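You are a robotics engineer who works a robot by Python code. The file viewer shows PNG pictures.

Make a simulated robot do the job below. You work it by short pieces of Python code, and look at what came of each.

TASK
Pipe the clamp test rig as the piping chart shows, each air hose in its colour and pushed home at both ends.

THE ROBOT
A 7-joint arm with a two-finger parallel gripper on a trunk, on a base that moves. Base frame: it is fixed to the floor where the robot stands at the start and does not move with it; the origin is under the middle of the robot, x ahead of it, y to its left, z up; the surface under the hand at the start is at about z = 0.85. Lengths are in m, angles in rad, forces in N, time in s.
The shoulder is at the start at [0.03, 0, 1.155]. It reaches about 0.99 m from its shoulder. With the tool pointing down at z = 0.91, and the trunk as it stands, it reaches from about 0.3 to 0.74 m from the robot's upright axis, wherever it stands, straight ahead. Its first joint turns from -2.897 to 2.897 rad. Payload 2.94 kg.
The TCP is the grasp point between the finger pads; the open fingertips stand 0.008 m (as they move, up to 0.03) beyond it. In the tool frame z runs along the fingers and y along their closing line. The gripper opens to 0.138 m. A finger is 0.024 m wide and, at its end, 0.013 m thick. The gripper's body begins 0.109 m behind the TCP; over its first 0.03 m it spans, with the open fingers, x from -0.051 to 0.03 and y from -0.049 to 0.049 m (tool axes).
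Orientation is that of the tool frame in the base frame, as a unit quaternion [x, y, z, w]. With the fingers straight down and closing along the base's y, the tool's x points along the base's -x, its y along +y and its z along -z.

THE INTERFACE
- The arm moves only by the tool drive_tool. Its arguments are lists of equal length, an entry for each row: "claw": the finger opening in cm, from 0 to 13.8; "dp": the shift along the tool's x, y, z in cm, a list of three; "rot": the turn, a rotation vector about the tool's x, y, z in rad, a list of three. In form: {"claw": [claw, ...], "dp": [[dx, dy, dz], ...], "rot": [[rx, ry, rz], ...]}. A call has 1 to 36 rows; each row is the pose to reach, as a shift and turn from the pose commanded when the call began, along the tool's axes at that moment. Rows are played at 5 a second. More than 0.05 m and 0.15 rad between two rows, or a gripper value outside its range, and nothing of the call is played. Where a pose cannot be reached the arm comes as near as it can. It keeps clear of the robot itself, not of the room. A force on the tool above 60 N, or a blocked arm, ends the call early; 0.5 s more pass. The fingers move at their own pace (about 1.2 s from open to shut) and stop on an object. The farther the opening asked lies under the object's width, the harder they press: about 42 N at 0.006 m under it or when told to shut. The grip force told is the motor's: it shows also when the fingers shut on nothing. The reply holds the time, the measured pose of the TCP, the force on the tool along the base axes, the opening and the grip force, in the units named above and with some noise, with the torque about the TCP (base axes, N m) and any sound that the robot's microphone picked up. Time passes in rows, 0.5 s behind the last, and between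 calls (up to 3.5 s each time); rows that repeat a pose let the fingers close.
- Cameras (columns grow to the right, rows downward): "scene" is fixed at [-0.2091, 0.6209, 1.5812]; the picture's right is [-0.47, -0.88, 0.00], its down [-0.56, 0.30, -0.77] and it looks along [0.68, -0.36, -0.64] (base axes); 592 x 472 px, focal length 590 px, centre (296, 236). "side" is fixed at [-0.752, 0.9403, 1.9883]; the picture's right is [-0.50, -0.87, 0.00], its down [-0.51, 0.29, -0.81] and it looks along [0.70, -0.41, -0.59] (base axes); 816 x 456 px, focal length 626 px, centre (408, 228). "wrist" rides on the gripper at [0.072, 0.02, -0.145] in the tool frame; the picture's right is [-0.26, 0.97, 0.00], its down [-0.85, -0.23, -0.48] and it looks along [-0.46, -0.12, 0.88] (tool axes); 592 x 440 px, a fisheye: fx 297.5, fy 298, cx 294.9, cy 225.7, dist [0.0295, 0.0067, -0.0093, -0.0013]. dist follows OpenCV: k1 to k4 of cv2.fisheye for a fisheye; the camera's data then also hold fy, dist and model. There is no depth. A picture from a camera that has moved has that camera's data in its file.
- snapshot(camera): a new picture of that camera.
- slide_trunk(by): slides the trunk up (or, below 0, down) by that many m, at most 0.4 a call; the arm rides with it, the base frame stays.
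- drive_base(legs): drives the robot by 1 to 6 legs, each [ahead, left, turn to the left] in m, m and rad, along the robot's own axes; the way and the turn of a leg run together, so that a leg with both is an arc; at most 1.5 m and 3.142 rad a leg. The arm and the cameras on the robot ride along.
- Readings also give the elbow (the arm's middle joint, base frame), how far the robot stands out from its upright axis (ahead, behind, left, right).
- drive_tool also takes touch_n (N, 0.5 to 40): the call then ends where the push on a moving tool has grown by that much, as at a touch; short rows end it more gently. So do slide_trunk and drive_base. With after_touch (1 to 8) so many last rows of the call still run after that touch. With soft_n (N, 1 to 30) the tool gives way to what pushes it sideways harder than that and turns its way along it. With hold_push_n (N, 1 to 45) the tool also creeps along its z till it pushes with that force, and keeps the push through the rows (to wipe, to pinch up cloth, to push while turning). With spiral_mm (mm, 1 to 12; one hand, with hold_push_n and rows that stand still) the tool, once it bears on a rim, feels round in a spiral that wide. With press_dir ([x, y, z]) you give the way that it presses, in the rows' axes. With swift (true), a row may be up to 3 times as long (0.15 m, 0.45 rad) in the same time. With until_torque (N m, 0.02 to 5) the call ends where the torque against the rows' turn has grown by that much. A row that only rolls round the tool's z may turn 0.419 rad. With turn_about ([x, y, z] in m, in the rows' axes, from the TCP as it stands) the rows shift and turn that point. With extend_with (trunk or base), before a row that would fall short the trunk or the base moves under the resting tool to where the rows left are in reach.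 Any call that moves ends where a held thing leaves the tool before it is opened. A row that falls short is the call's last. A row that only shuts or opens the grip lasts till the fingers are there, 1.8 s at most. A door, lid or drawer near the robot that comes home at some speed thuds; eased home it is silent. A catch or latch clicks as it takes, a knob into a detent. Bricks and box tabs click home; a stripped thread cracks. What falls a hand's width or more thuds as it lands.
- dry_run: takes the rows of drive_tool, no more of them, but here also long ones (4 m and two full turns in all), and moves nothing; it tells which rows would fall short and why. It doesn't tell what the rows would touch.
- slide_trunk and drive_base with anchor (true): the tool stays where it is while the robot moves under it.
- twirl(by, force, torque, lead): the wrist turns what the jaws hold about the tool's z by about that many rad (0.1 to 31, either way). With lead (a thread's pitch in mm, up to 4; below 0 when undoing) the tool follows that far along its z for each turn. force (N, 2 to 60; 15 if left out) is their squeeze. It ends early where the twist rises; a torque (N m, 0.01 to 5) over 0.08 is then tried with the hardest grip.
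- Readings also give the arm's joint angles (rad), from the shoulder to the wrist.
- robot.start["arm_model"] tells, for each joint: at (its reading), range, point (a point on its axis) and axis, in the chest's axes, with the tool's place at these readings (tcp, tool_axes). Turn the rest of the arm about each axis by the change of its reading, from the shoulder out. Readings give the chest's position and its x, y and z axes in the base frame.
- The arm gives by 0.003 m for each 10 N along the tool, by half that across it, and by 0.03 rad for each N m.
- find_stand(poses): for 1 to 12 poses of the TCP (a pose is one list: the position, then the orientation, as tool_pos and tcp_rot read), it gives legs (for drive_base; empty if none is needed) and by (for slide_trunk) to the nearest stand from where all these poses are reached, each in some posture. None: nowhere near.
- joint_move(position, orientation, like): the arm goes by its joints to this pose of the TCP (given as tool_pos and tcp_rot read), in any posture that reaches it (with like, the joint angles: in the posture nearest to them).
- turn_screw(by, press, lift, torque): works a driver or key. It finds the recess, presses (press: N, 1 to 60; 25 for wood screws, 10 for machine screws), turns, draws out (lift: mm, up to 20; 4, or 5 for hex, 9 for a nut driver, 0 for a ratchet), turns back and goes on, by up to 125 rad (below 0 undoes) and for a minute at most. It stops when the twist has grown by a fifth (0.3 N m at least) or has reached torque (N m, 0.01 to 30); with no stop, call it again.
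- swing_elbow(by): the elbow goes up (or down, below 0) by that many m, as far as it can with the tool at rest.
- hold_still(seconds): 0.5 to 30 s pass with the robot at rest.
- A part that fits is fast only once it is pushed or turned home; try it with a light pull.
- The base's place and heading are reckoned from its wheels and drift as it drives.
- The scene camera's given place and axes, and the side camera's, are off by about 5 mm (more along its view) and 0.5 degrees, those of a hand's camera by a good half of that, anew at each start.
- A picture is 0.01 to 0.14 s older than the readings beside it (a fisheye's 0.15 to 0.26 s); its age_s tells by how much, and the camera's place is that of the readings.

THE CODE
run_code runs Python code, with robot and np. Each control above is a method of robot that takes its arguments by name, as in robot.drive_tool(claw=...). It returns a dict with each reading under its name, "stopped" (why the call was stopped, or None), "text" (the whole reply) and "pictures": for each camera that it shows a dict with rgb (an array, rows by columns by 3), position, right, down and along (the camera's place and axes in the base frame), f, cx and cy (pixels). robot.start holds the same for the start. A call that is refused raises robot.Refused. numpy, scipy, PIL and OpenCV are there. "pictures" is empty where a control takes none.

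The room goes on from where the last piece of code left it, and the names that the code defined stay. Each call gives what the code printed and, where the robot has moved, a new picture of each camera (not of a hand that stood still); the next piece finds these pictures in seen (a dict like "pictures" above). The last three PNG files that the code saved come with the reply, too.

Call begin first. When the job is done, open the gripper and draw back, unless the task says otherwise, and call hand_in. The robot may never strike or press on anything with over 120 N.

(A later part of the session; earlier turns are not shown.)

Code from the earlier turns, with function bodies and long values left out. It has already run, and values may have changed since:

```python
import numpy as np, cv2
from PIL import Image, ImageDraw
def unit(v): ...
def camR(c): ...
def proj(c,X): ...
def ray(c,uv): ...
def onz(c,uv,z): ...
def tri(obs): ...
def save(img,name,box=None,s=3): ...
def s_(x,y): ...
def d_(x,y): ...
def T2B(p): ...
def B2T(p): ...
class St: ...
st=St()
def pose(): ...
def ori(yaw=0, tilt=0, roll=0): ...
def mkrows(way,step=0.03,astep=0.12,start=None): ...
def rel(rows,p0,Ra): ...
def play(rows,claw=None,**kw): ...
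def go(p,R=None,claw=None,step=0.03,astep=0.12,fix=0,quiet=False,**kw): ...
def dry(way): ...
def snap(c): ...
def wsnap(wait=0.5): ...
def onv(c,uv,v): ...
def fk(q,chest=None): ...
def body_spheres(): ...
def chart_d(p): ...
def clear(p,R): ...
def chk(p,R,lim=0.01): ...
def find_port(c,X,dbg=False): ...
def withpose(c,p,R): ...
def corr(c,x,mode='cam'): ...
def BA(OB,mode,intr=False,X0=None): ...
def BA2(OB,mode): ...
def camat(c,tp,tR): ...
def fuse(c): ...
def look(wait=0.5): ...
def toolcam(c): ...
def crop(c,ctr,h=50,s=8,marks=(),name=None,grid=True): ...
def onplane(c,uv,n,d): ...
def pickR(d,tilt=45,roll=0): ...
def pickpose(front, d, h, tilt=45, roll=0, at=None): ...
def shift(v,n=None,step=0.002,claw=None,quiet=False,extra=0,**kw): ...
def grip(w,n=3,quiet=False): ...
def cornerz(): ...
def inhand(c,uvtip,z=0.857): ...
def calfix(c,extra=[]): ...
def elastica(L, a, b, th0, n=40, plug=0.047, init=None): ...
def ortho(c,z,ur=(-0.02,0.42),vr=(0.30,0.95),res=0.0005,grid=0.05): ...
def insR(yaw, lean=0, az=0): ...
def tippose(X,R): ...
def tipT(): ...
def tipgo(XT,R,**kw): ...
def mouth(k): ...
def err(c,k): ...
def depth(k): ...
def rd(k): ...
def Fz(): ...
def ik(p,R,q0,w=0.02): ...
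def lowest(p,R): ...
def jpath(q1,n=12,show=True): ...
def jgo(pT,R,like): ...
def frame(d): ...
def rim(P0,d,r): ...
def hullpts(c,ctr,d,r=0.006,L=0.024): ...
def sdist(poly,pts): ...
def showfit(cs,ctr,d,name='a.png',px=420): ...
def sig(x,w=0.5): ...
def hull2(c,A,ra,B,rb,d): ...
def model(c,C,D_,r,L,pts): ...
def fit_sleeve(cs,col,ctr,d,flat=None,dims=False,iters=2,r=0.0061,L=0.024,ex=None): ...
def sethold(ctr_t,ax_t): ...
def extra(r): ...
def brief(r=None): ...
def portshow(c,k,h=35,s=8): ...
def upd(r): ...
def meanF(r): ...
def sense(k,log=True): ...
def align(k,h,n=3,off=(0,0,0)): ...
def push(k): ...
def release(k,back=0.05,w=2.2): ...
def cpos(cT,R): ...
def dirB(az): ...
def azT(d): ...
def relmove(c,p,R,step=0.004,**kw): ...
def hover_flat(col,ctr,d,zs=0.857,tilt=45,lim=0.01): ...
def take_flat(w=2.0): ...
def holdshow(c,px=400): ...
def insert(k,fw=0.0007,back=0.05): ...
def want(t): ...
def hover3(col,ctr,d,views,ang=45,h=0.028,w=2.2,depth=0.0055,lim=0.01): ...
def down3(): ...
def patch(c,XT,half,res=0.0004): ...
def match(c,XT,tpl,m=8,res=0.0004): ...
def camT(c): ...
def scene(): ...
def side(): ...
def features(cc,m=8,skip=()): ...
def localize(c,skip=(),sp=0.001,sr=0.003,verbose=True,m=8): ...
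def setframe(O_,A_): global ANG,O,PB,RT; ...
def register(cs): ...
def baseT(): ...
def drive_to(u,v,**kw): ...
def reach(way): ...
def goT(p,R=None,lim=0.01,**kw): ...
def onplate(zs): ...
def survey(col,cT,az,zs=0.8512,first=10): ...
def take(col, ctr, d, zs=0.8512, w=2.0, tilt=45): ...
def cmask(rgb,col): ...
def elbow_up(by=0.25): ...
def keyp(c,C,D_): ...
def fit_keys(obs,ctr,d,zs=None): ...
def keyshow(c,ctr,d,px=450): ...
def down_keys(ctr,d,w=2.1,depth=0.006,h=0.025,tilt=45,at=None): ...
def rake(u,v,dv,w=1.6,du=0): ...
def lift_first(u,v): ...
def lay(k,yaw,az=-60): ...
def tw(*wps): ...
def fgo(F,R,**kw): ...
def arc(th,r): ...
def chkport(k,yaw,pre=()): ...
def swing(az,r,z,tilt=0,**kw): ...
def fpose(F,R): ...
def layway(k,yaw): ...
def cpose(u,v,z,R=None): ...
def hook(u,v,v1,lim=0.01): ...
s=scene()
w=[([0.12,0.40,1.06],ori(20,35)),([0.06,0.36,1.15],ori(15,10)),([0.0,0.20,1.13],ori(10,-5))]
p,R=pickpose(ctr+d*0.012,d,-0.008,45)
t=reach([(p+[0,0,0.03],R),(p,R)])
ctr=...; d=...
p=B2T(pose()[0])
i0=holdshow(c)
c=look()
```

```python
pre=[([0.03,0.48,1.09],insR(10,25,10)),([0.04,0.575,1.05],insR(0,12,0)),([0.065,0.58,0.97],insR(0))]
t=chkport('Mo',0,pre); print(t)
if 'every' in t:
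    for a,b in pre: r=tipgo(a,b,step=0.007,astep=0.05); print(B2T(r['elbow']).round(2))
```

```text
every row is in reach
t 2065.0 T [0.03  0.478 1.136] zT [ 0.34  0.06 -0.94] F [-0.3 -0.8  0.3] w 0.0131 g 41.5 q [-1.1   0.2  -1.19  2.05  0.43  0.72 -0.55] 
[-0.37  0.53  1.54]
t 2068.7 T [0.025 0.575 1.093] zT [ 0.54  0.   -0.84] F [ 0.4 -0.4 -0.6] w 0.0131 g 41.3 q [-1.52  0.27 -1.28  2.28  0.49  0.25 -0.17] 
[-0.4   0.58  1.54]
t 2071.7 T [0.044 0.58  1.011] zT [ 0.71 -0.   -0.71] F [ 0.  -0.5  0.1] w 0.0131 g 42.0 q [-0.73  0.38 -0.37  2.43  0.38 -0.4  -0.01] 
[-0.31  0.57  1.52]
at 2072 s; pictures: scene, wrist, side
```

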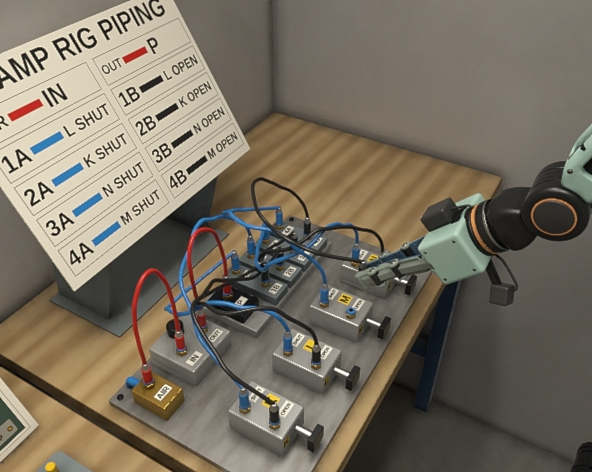

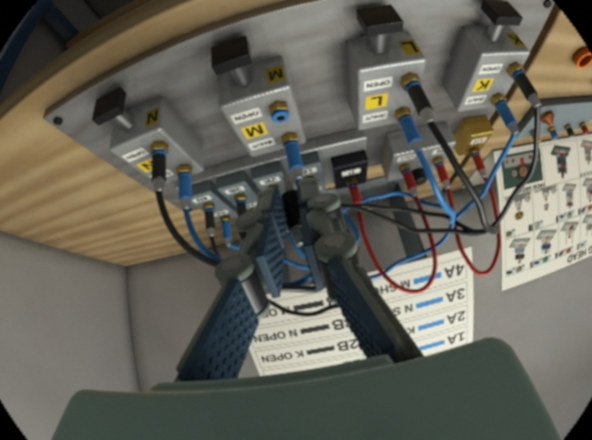

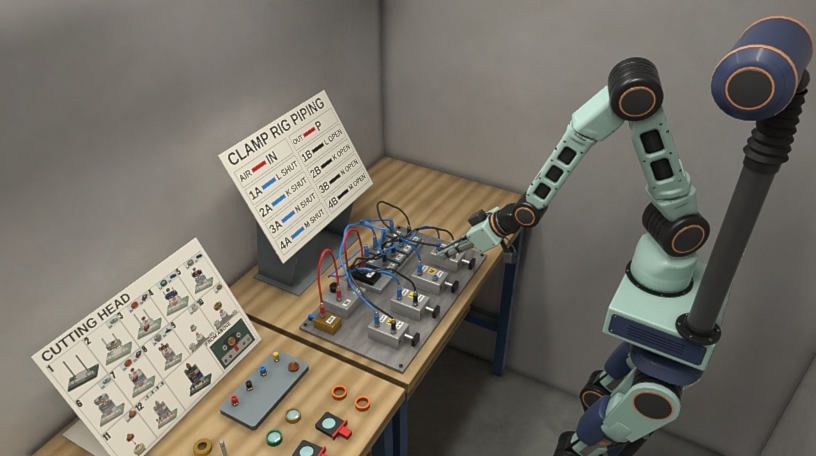

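```python
r=tipgo(B2T(mouth('Mo'))+[0,0,0.02],insR(0),step=0.004,astep=0.04,touch_n=3); print(B2T(r['elbow']).round(2))
if not r['stopped']:
    ok=insert('Mo',fw=0.0); print(ok); print(B2T(st.r['elbow']))
```

```text
t 2074.0 T [0.055 0.582 0.974] zT [ 0.71 -0.   -0.71] F [ 0.9  0.9 -1.1] w 0.0131 g 42.1 q [-0.66  0.51 -0.3   2.39  0.31 -0.49  0.08] 
[-0.27  0.58  1.49]
align [-1.3 -0.  14.9] axis [-0.001 -0.001 -1.   ] ['lP', 's1']
align [ 1.1  0.3 -0.1] axis [-0.    -0.002 -1.   ] ['lP', 's1']
align [ 0.4 -0.2  0. ] axis [-0.    -0.001 -1.   ] ['lP', 's1']
  d(0.5 -0.5 -2.3) F(-0.1 0.2 -0.1);  d(-0.2 1.0 -3.1) F(-0.7 0.7 2.8);  d(-0.7 0.6 -5.1) F(-0.1 1.2 1.5);  d(-1.1 0.2 -5.9) F(-1.3 2.5 3.5);  d(-0.2 0.7 -6.8) F(-0.6 0.9 5.7);  d(0.2 1.8 -9.1) F(-0.4 0.9 5.2);  d(-0.1 0.5 -9.7) F(-1.0 0.7 7.2);  d(0.2 0.9 -10.9) F(-1.8 0.9 10.1);  d(0.1 1.0 -9.8) F(-1.9 0.6 12.4);  d(-0.6 0.0 -12.2) F(-2.3 -0.2 14.8);   SOUND 2091.0 heard: snap
  d(-0.7 0.4 -16.1) F(-0.7 -0.7 11.8);  d(-0.1 0.4 -15.7) F(0.2 -0.2 15.0);  d(0.0 0.6 -15.0) F(-0.5 0.1 18.6);  d(0.4 0.2 -15.2) F(-1.8 -0.3 22.0);
snapped True depth -15.2
  d(0.1 0.5 -15.4) F(2.9 -0.5 3.3);  d(0.0 0.0 -15.5) F(2.7 0.3 -0.6);  d(0.2 0.1 -15.3) F(1.9 -1.1 -2.6);  d(-0.4 -0.1 -15.5) F(1.3 -2.3 -5.3);
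pull -5.26 depth -15.5 OK
t 2103.4 T [0.019 0.583 0.975] zT [ 0.71  0.   -0.71] F [0.  0.4 0.2] w 0.0216 g 0.1 q [-0.69  0.47 -0.28  2.49  0.35 -0.55  0.07] 
True
[-0.2832  0.5803  1.4977]
at 2104 s; pictures: scene, wrist, side, a.png
```

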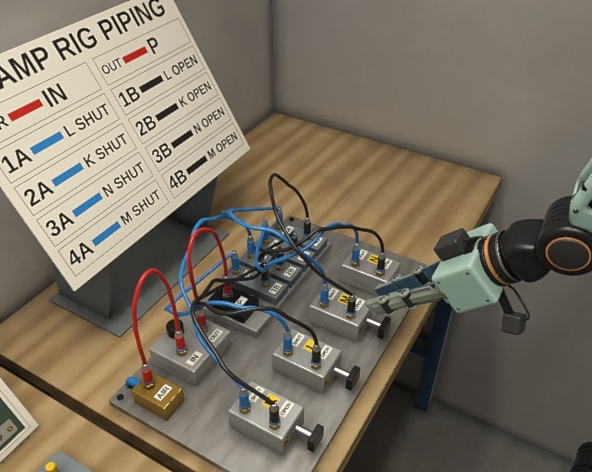

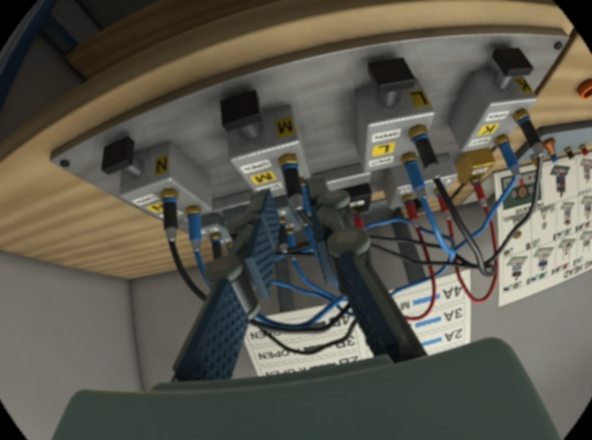

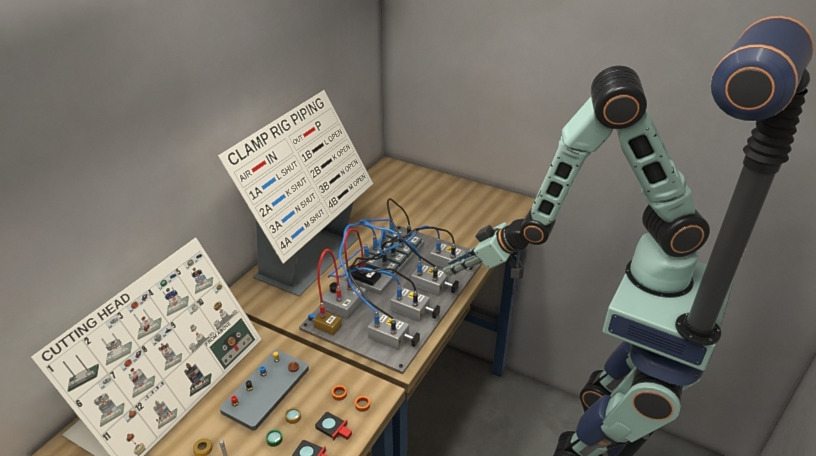

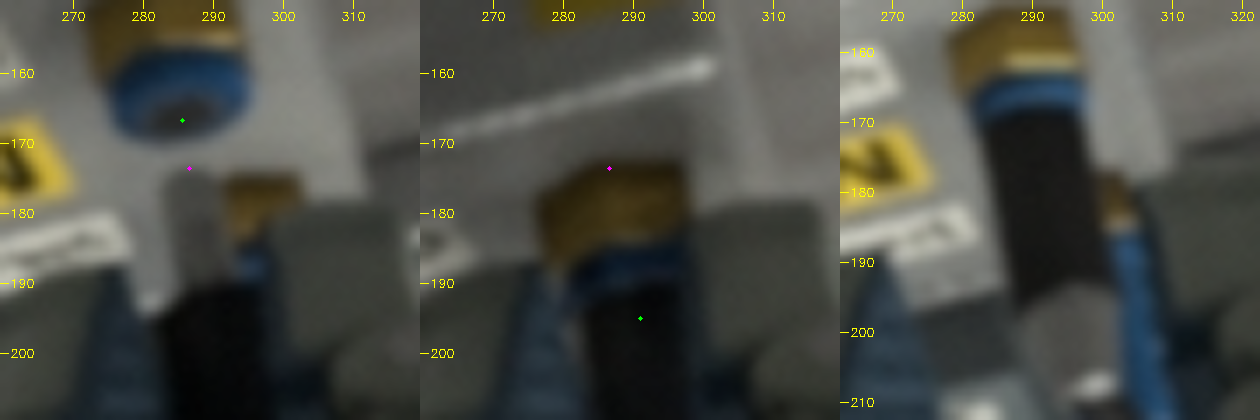

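```python
print(len(st.used),sorted(st.used)); print([s for s in st.sounds if 'snap' not in s[1]], sum('snap' in s[1] for s in st.sounds))
views=[]
grip(8,3,quiet=True) if False else None
for X,R in (([-0.01,0.58,1.02],ori(0,35)),([-0.01,0.74,1.03],ori(0,35)),([0.0,0.50,1.03],ori(0,30))):
    r=goT(X,R,step=0.012,astep=0.06,claw=2.2 if not views else 7,quiet=True); print(B2T(r['elbow']).round(2),np.round(r['joint angles'],2))
    views.append(localize(look(),verbose=False))
def tile(c,k,h=22,s=6):
    im=crop(c,proj(c,mouth(k)+[0,0,0.006]),h,s,grid=False); im=np.ascontiguousarray(im[::-1,::-1])
    cv2.putText(im,k,(4,18),0,0.6,(255,255,0),2); return im
Image.fromarray(np.vstack([np.hstack([tile(views[1],k) for k in ('Ko','Ks','Lo','Ls')]),np.hstack([tile(views[2],k) for k in ('Mo','Ms','No','Ns')]),np.hstack([tile(views[1],k) for k in ('AIR','IN','OUT','P')])])).save('a.png')
```

```text
20 ['1A', '1B', '2A', '2B', '3A', '3B', '4A', '4B', 'AIR', 'IN', 'Ko', 'Ks', 'Lo', 'Ls', 'Mo', 'Ms', 'No', 'Ns', 'OUT', 'P']
[] 19
[-0.36  0.56  1.54] [-0.98  0.25 -0.61  2.47  0.65 -0.14 -0.28]
[-0.45  0.72  1.46] [-1.79  0.72 -1.2   2.19  0.98  0.28 -0.09]
[-0.36  0.52  1.54] [-0.71  0.19 -0.61  2.42  0.85  0.07 -0.74]
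at 2114 s; pictures: scene, wrist, side, a.png
```

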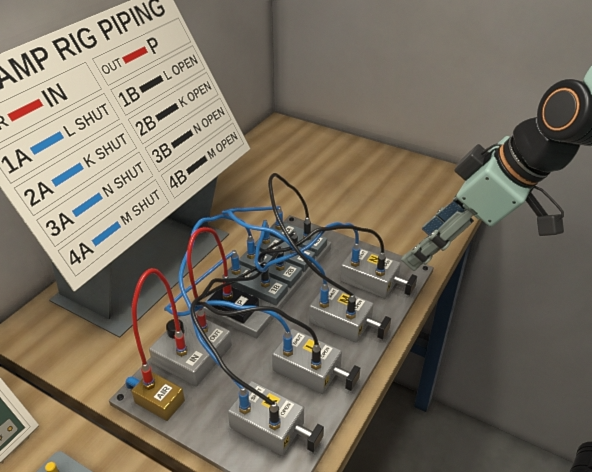

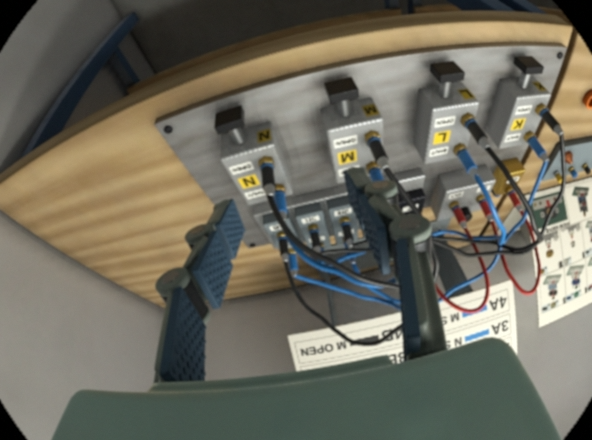

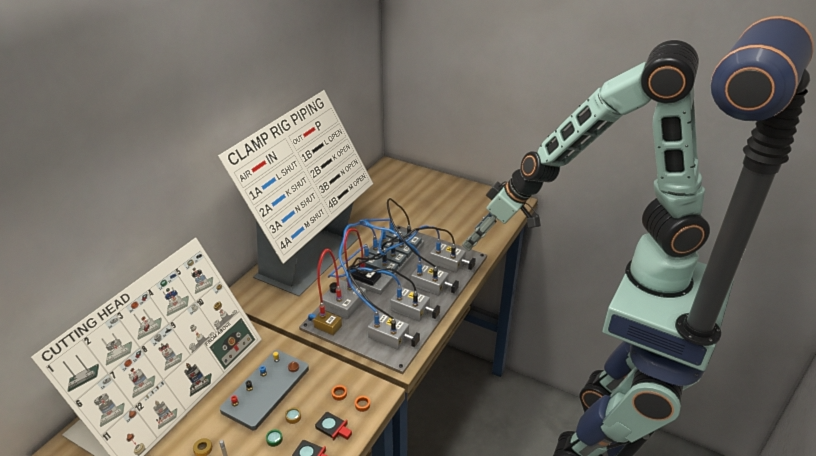

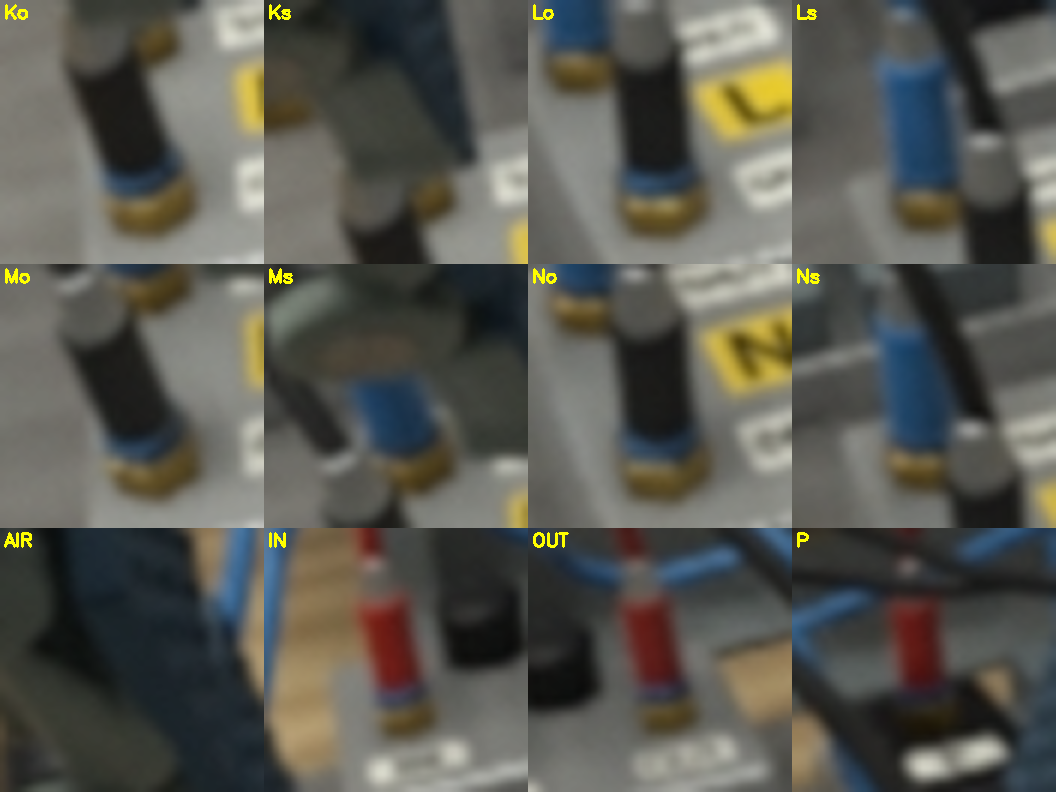

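```python
print([t for t,s in st.sounds])
goT([0.02,0.36,1.08],ori(20,20),step=0.012,astep=0.07,quiet=True)
r=goT([0.17,0.33,1.0],ori(50,40),step=0.012,astep=0.07,claw=9); print(B2T(r['elbow']).round(2))
v1=localize(look(),verbose=False)
r=goT([0.25,0.32,1.0],ori(85,38),step=0.012,astep=0.07); print(B2T(r['elbow']).round(2))
v2=localize(look(),verbose=False)
s=scene()
def tileS(c,k):
    im=crop(c,proj(c,mouth(k)+[0,0,0.006]),22,6,grid=False); cv2.putText(im,k,(4,18),0,0.6,(255,255,0),2); return im
Image.fromarray(np.vstack([np.hstack([tile(v1,k) for k in ('1B','2B','3B','4B')]),np.hstack([tile(v1,k) for k in ('1A','2A','3A','4A')]),np.hstack([tile(views[2],'Ks'),tile(views[0],'AIR'),tileS(s,'AIR'),tileS(s,'1A')])])).save('a.png')
Image.fromarray(np.ascontiguousarray(crop(v1,(330,170),110,4,grid=False)[::-1,::-1])).save('b.png')
```

```text
[218.4, 309.0, 471.8, 576.9, 643.6, 769.0, 826.9, 922.0, 1048.5, 1160.5, 1322.9, 1427.0, 1502.0, 1604.3, 1699.5, 1821.4, 1890.3, 2010.1, 2091.0]
t 2121.0 T [0.169 0.33  0.998] zT [ 0.42  0.49 -0.76] F [0.4 0.1 1.2] w 0.0897 g 0.1 q [ 0.22  0.85 -0.38  1.48  1.18  1.09 -2.09] 
[-0.17  0.38  1.41]
Traceback (most recent call last):
  File "code209", line 5, in <module>
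    r=goT([0.25,0.32,1.0],ori(85,38),step=0.012,astep=0.07); print(B2T(r['elbow']).round(2))
Exception: would fall short: row 1 (row 1: the arm is stretched; short by 0.019 m and 0.14 rad; no clear posture reaches the last pose from here; it does with the base 0.1 m ahead and 0.0 to the left; it does with the tool turned by [0.192, -0.367, -0.314] rad about the base axes; with extend_with the robot looks for a place from which the rows are in reach)
at 2121 s; pictures: scene, wrist, side
```

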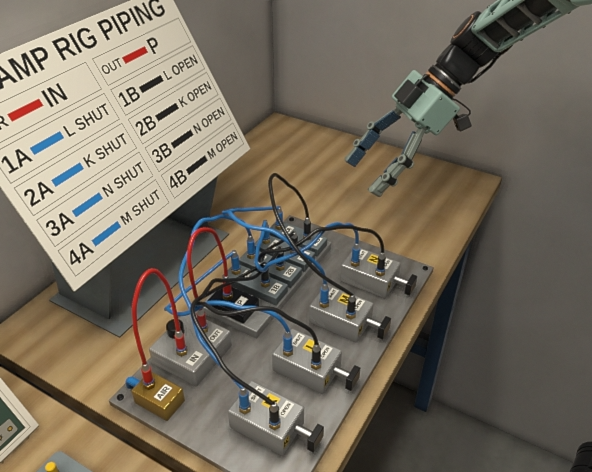

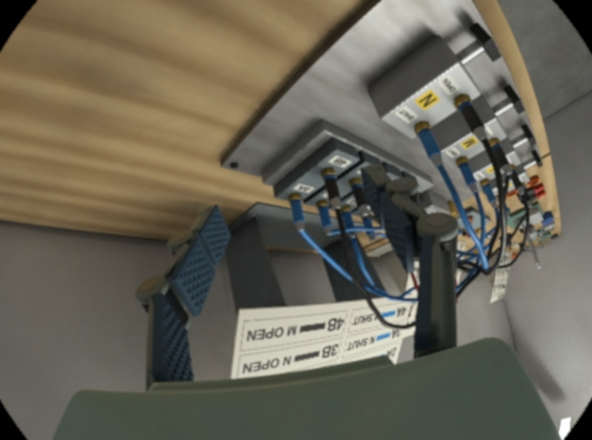

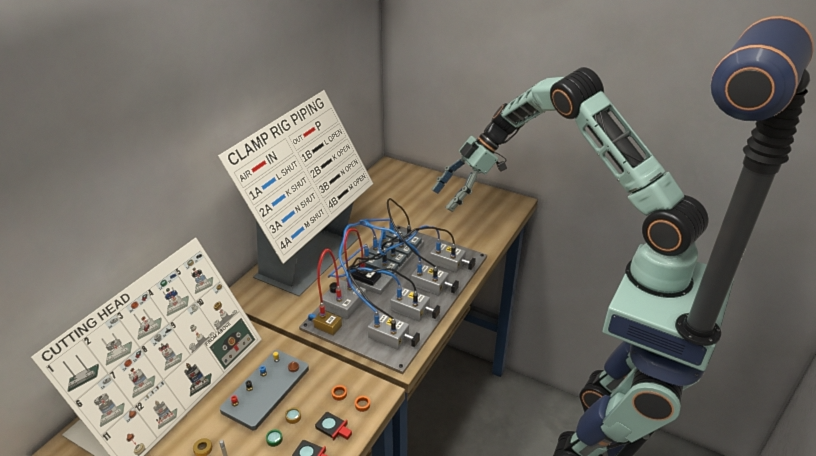

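```python
r=goT([0.19,0.36,1.03],ori(42,52),step=0.01,astep=0.06,claw=2); print(B2T(r['elbow']).round(2))
v1=localize(look(),verbose=False)
s=scene()
def tileS(c,k):
    im=crop(c,proj(c,mouth(k)+[0,0,0.006]),22,6,grid=False); cv2.putText(im,k,(4,18),0,0.6,(255,255,0),2); return im
Image.fromarray(np.vstack([np.hstack([tile(v1,k) for k in ('1B','2B','3B','4B')]),np.hstack([tile(v1,k) for k in ('1A','2A','3A','4A')]),np.hstack([tile(views[2],'Ks'),tile(views[0],'AIR'),tileS(s,'AIR'),tileS(s,'1A')])])).save('a.png')
Image.fromarray(np.ascontiguousarray(crop(v1,(340,140),100,5,grid=False)[::-1,::-1])).save('b.png')
```

```text
t 2122.8 T [0.191 0.36  1.033] zT [ 0.58  0.53 -0.62] F [ 0.6 -0.7 -0.3] w 0.02 g 0.1 q [ 0.24  0.78 -0.3   1.62  1.43  1.04 -2.19] 
[-0.18  0.39  1.42]
at 2123 s; pictures: scene, wrist, side, a.png, b.png
```

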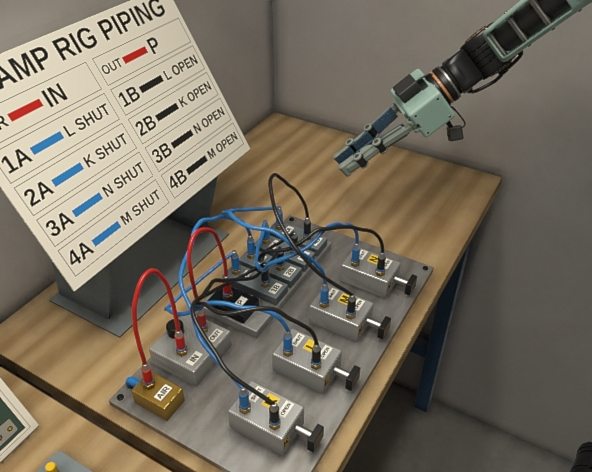

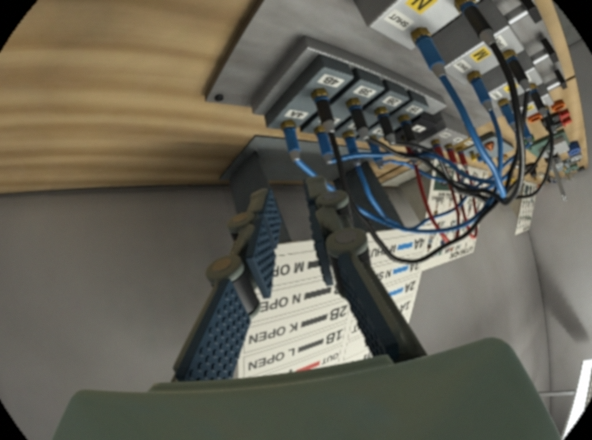

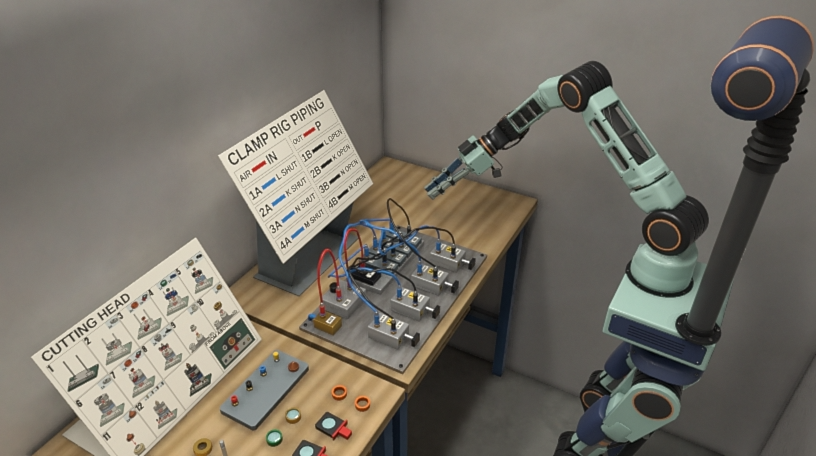

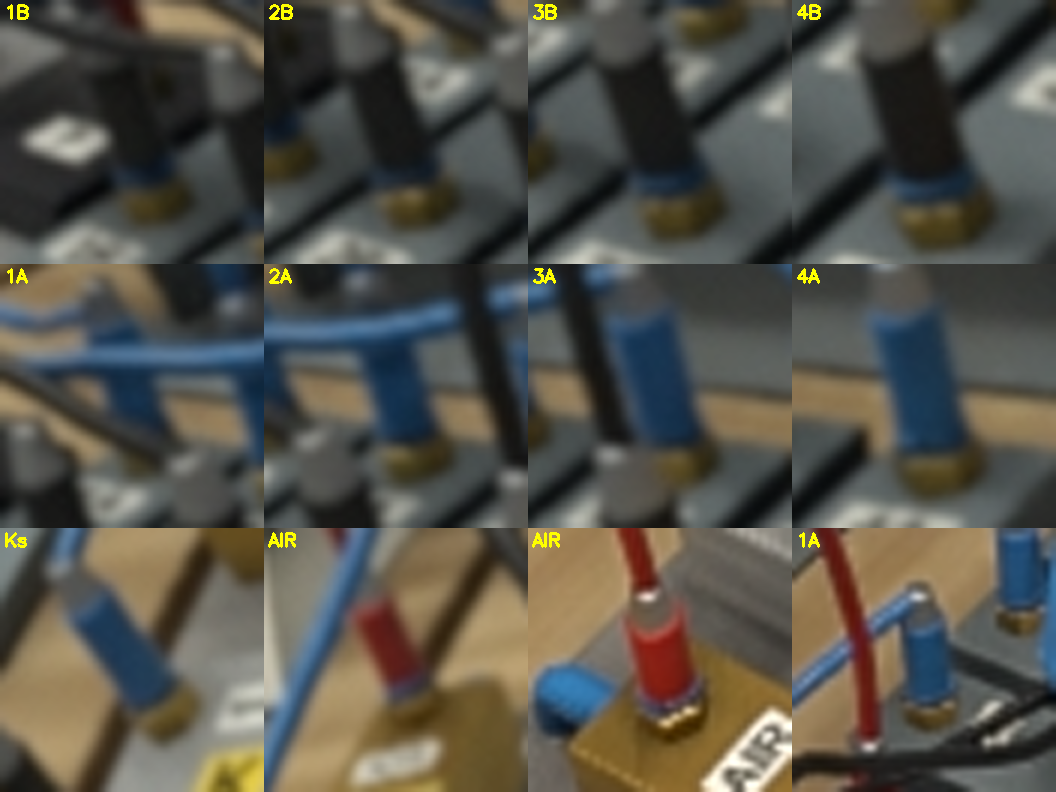

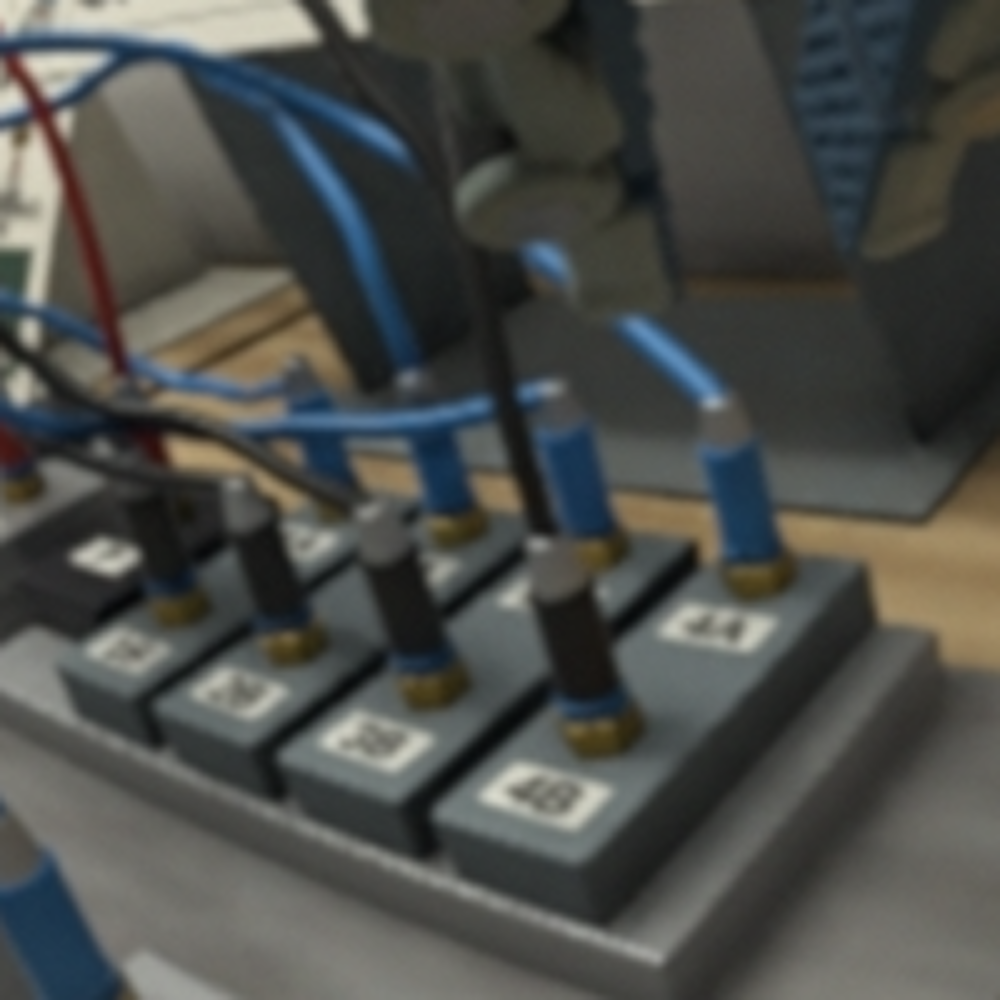

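```python
goT([0.10,0.30,1.10],ori(25,25),step=0.012,astep=0.07,claw=10,quiet=True)
r=goT([0.0,0.27,1.17],ori(5,0),step=0.012,astep=0.07,claw=13)
upd(robot.hold_still(seconds=3))
s=scene(); c=look()
Image.fromarray(crop(s,(265,300),165,3,grid=False)).save('a.png')
print([x for x in st.sounds if 'snap' not in x[1]], st.r['width'])
```

```text
t 2128.7 T [0.001 0.27  1.17 ] zT [ 0.   -0.01 -1.  ] F [0.4 0.  0.3] w 0.1297 g 0.0 q [-0.3   0.45 -0.94  1.59  0.37  1.28 -0.82] 
[] 0.1297
at 2132 s; pictures: scene, wrist, side, a.png
```

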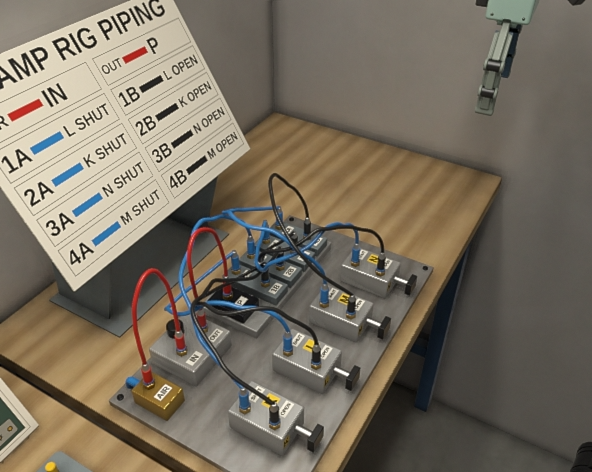

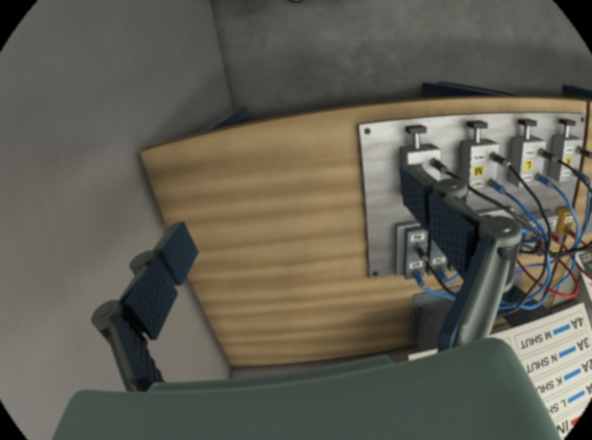

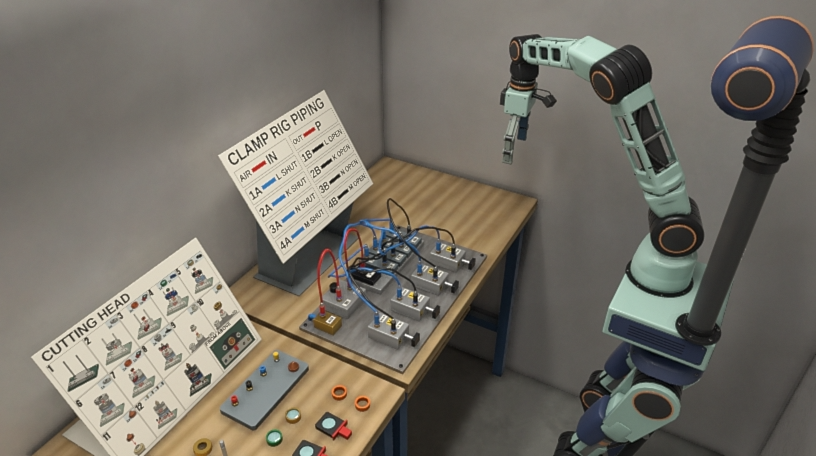

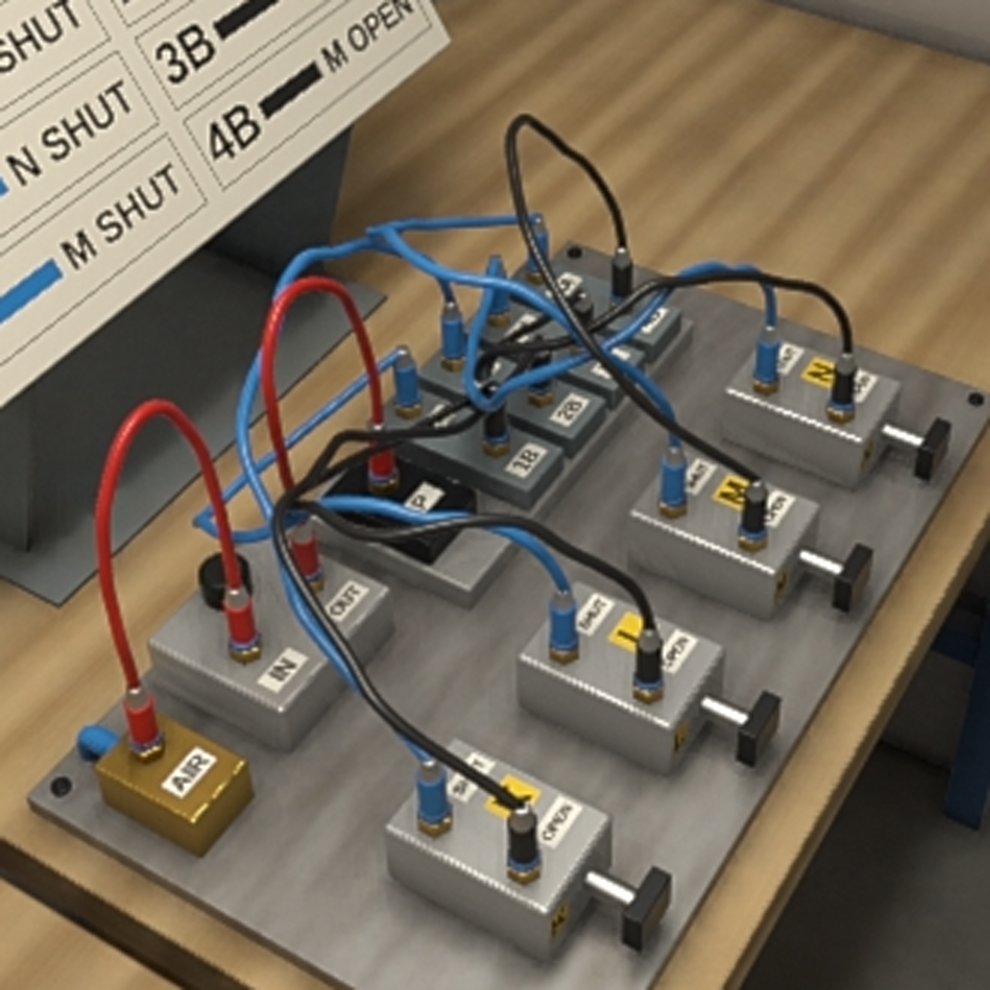

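Request:
hand_in()

```text
Handed in.
```

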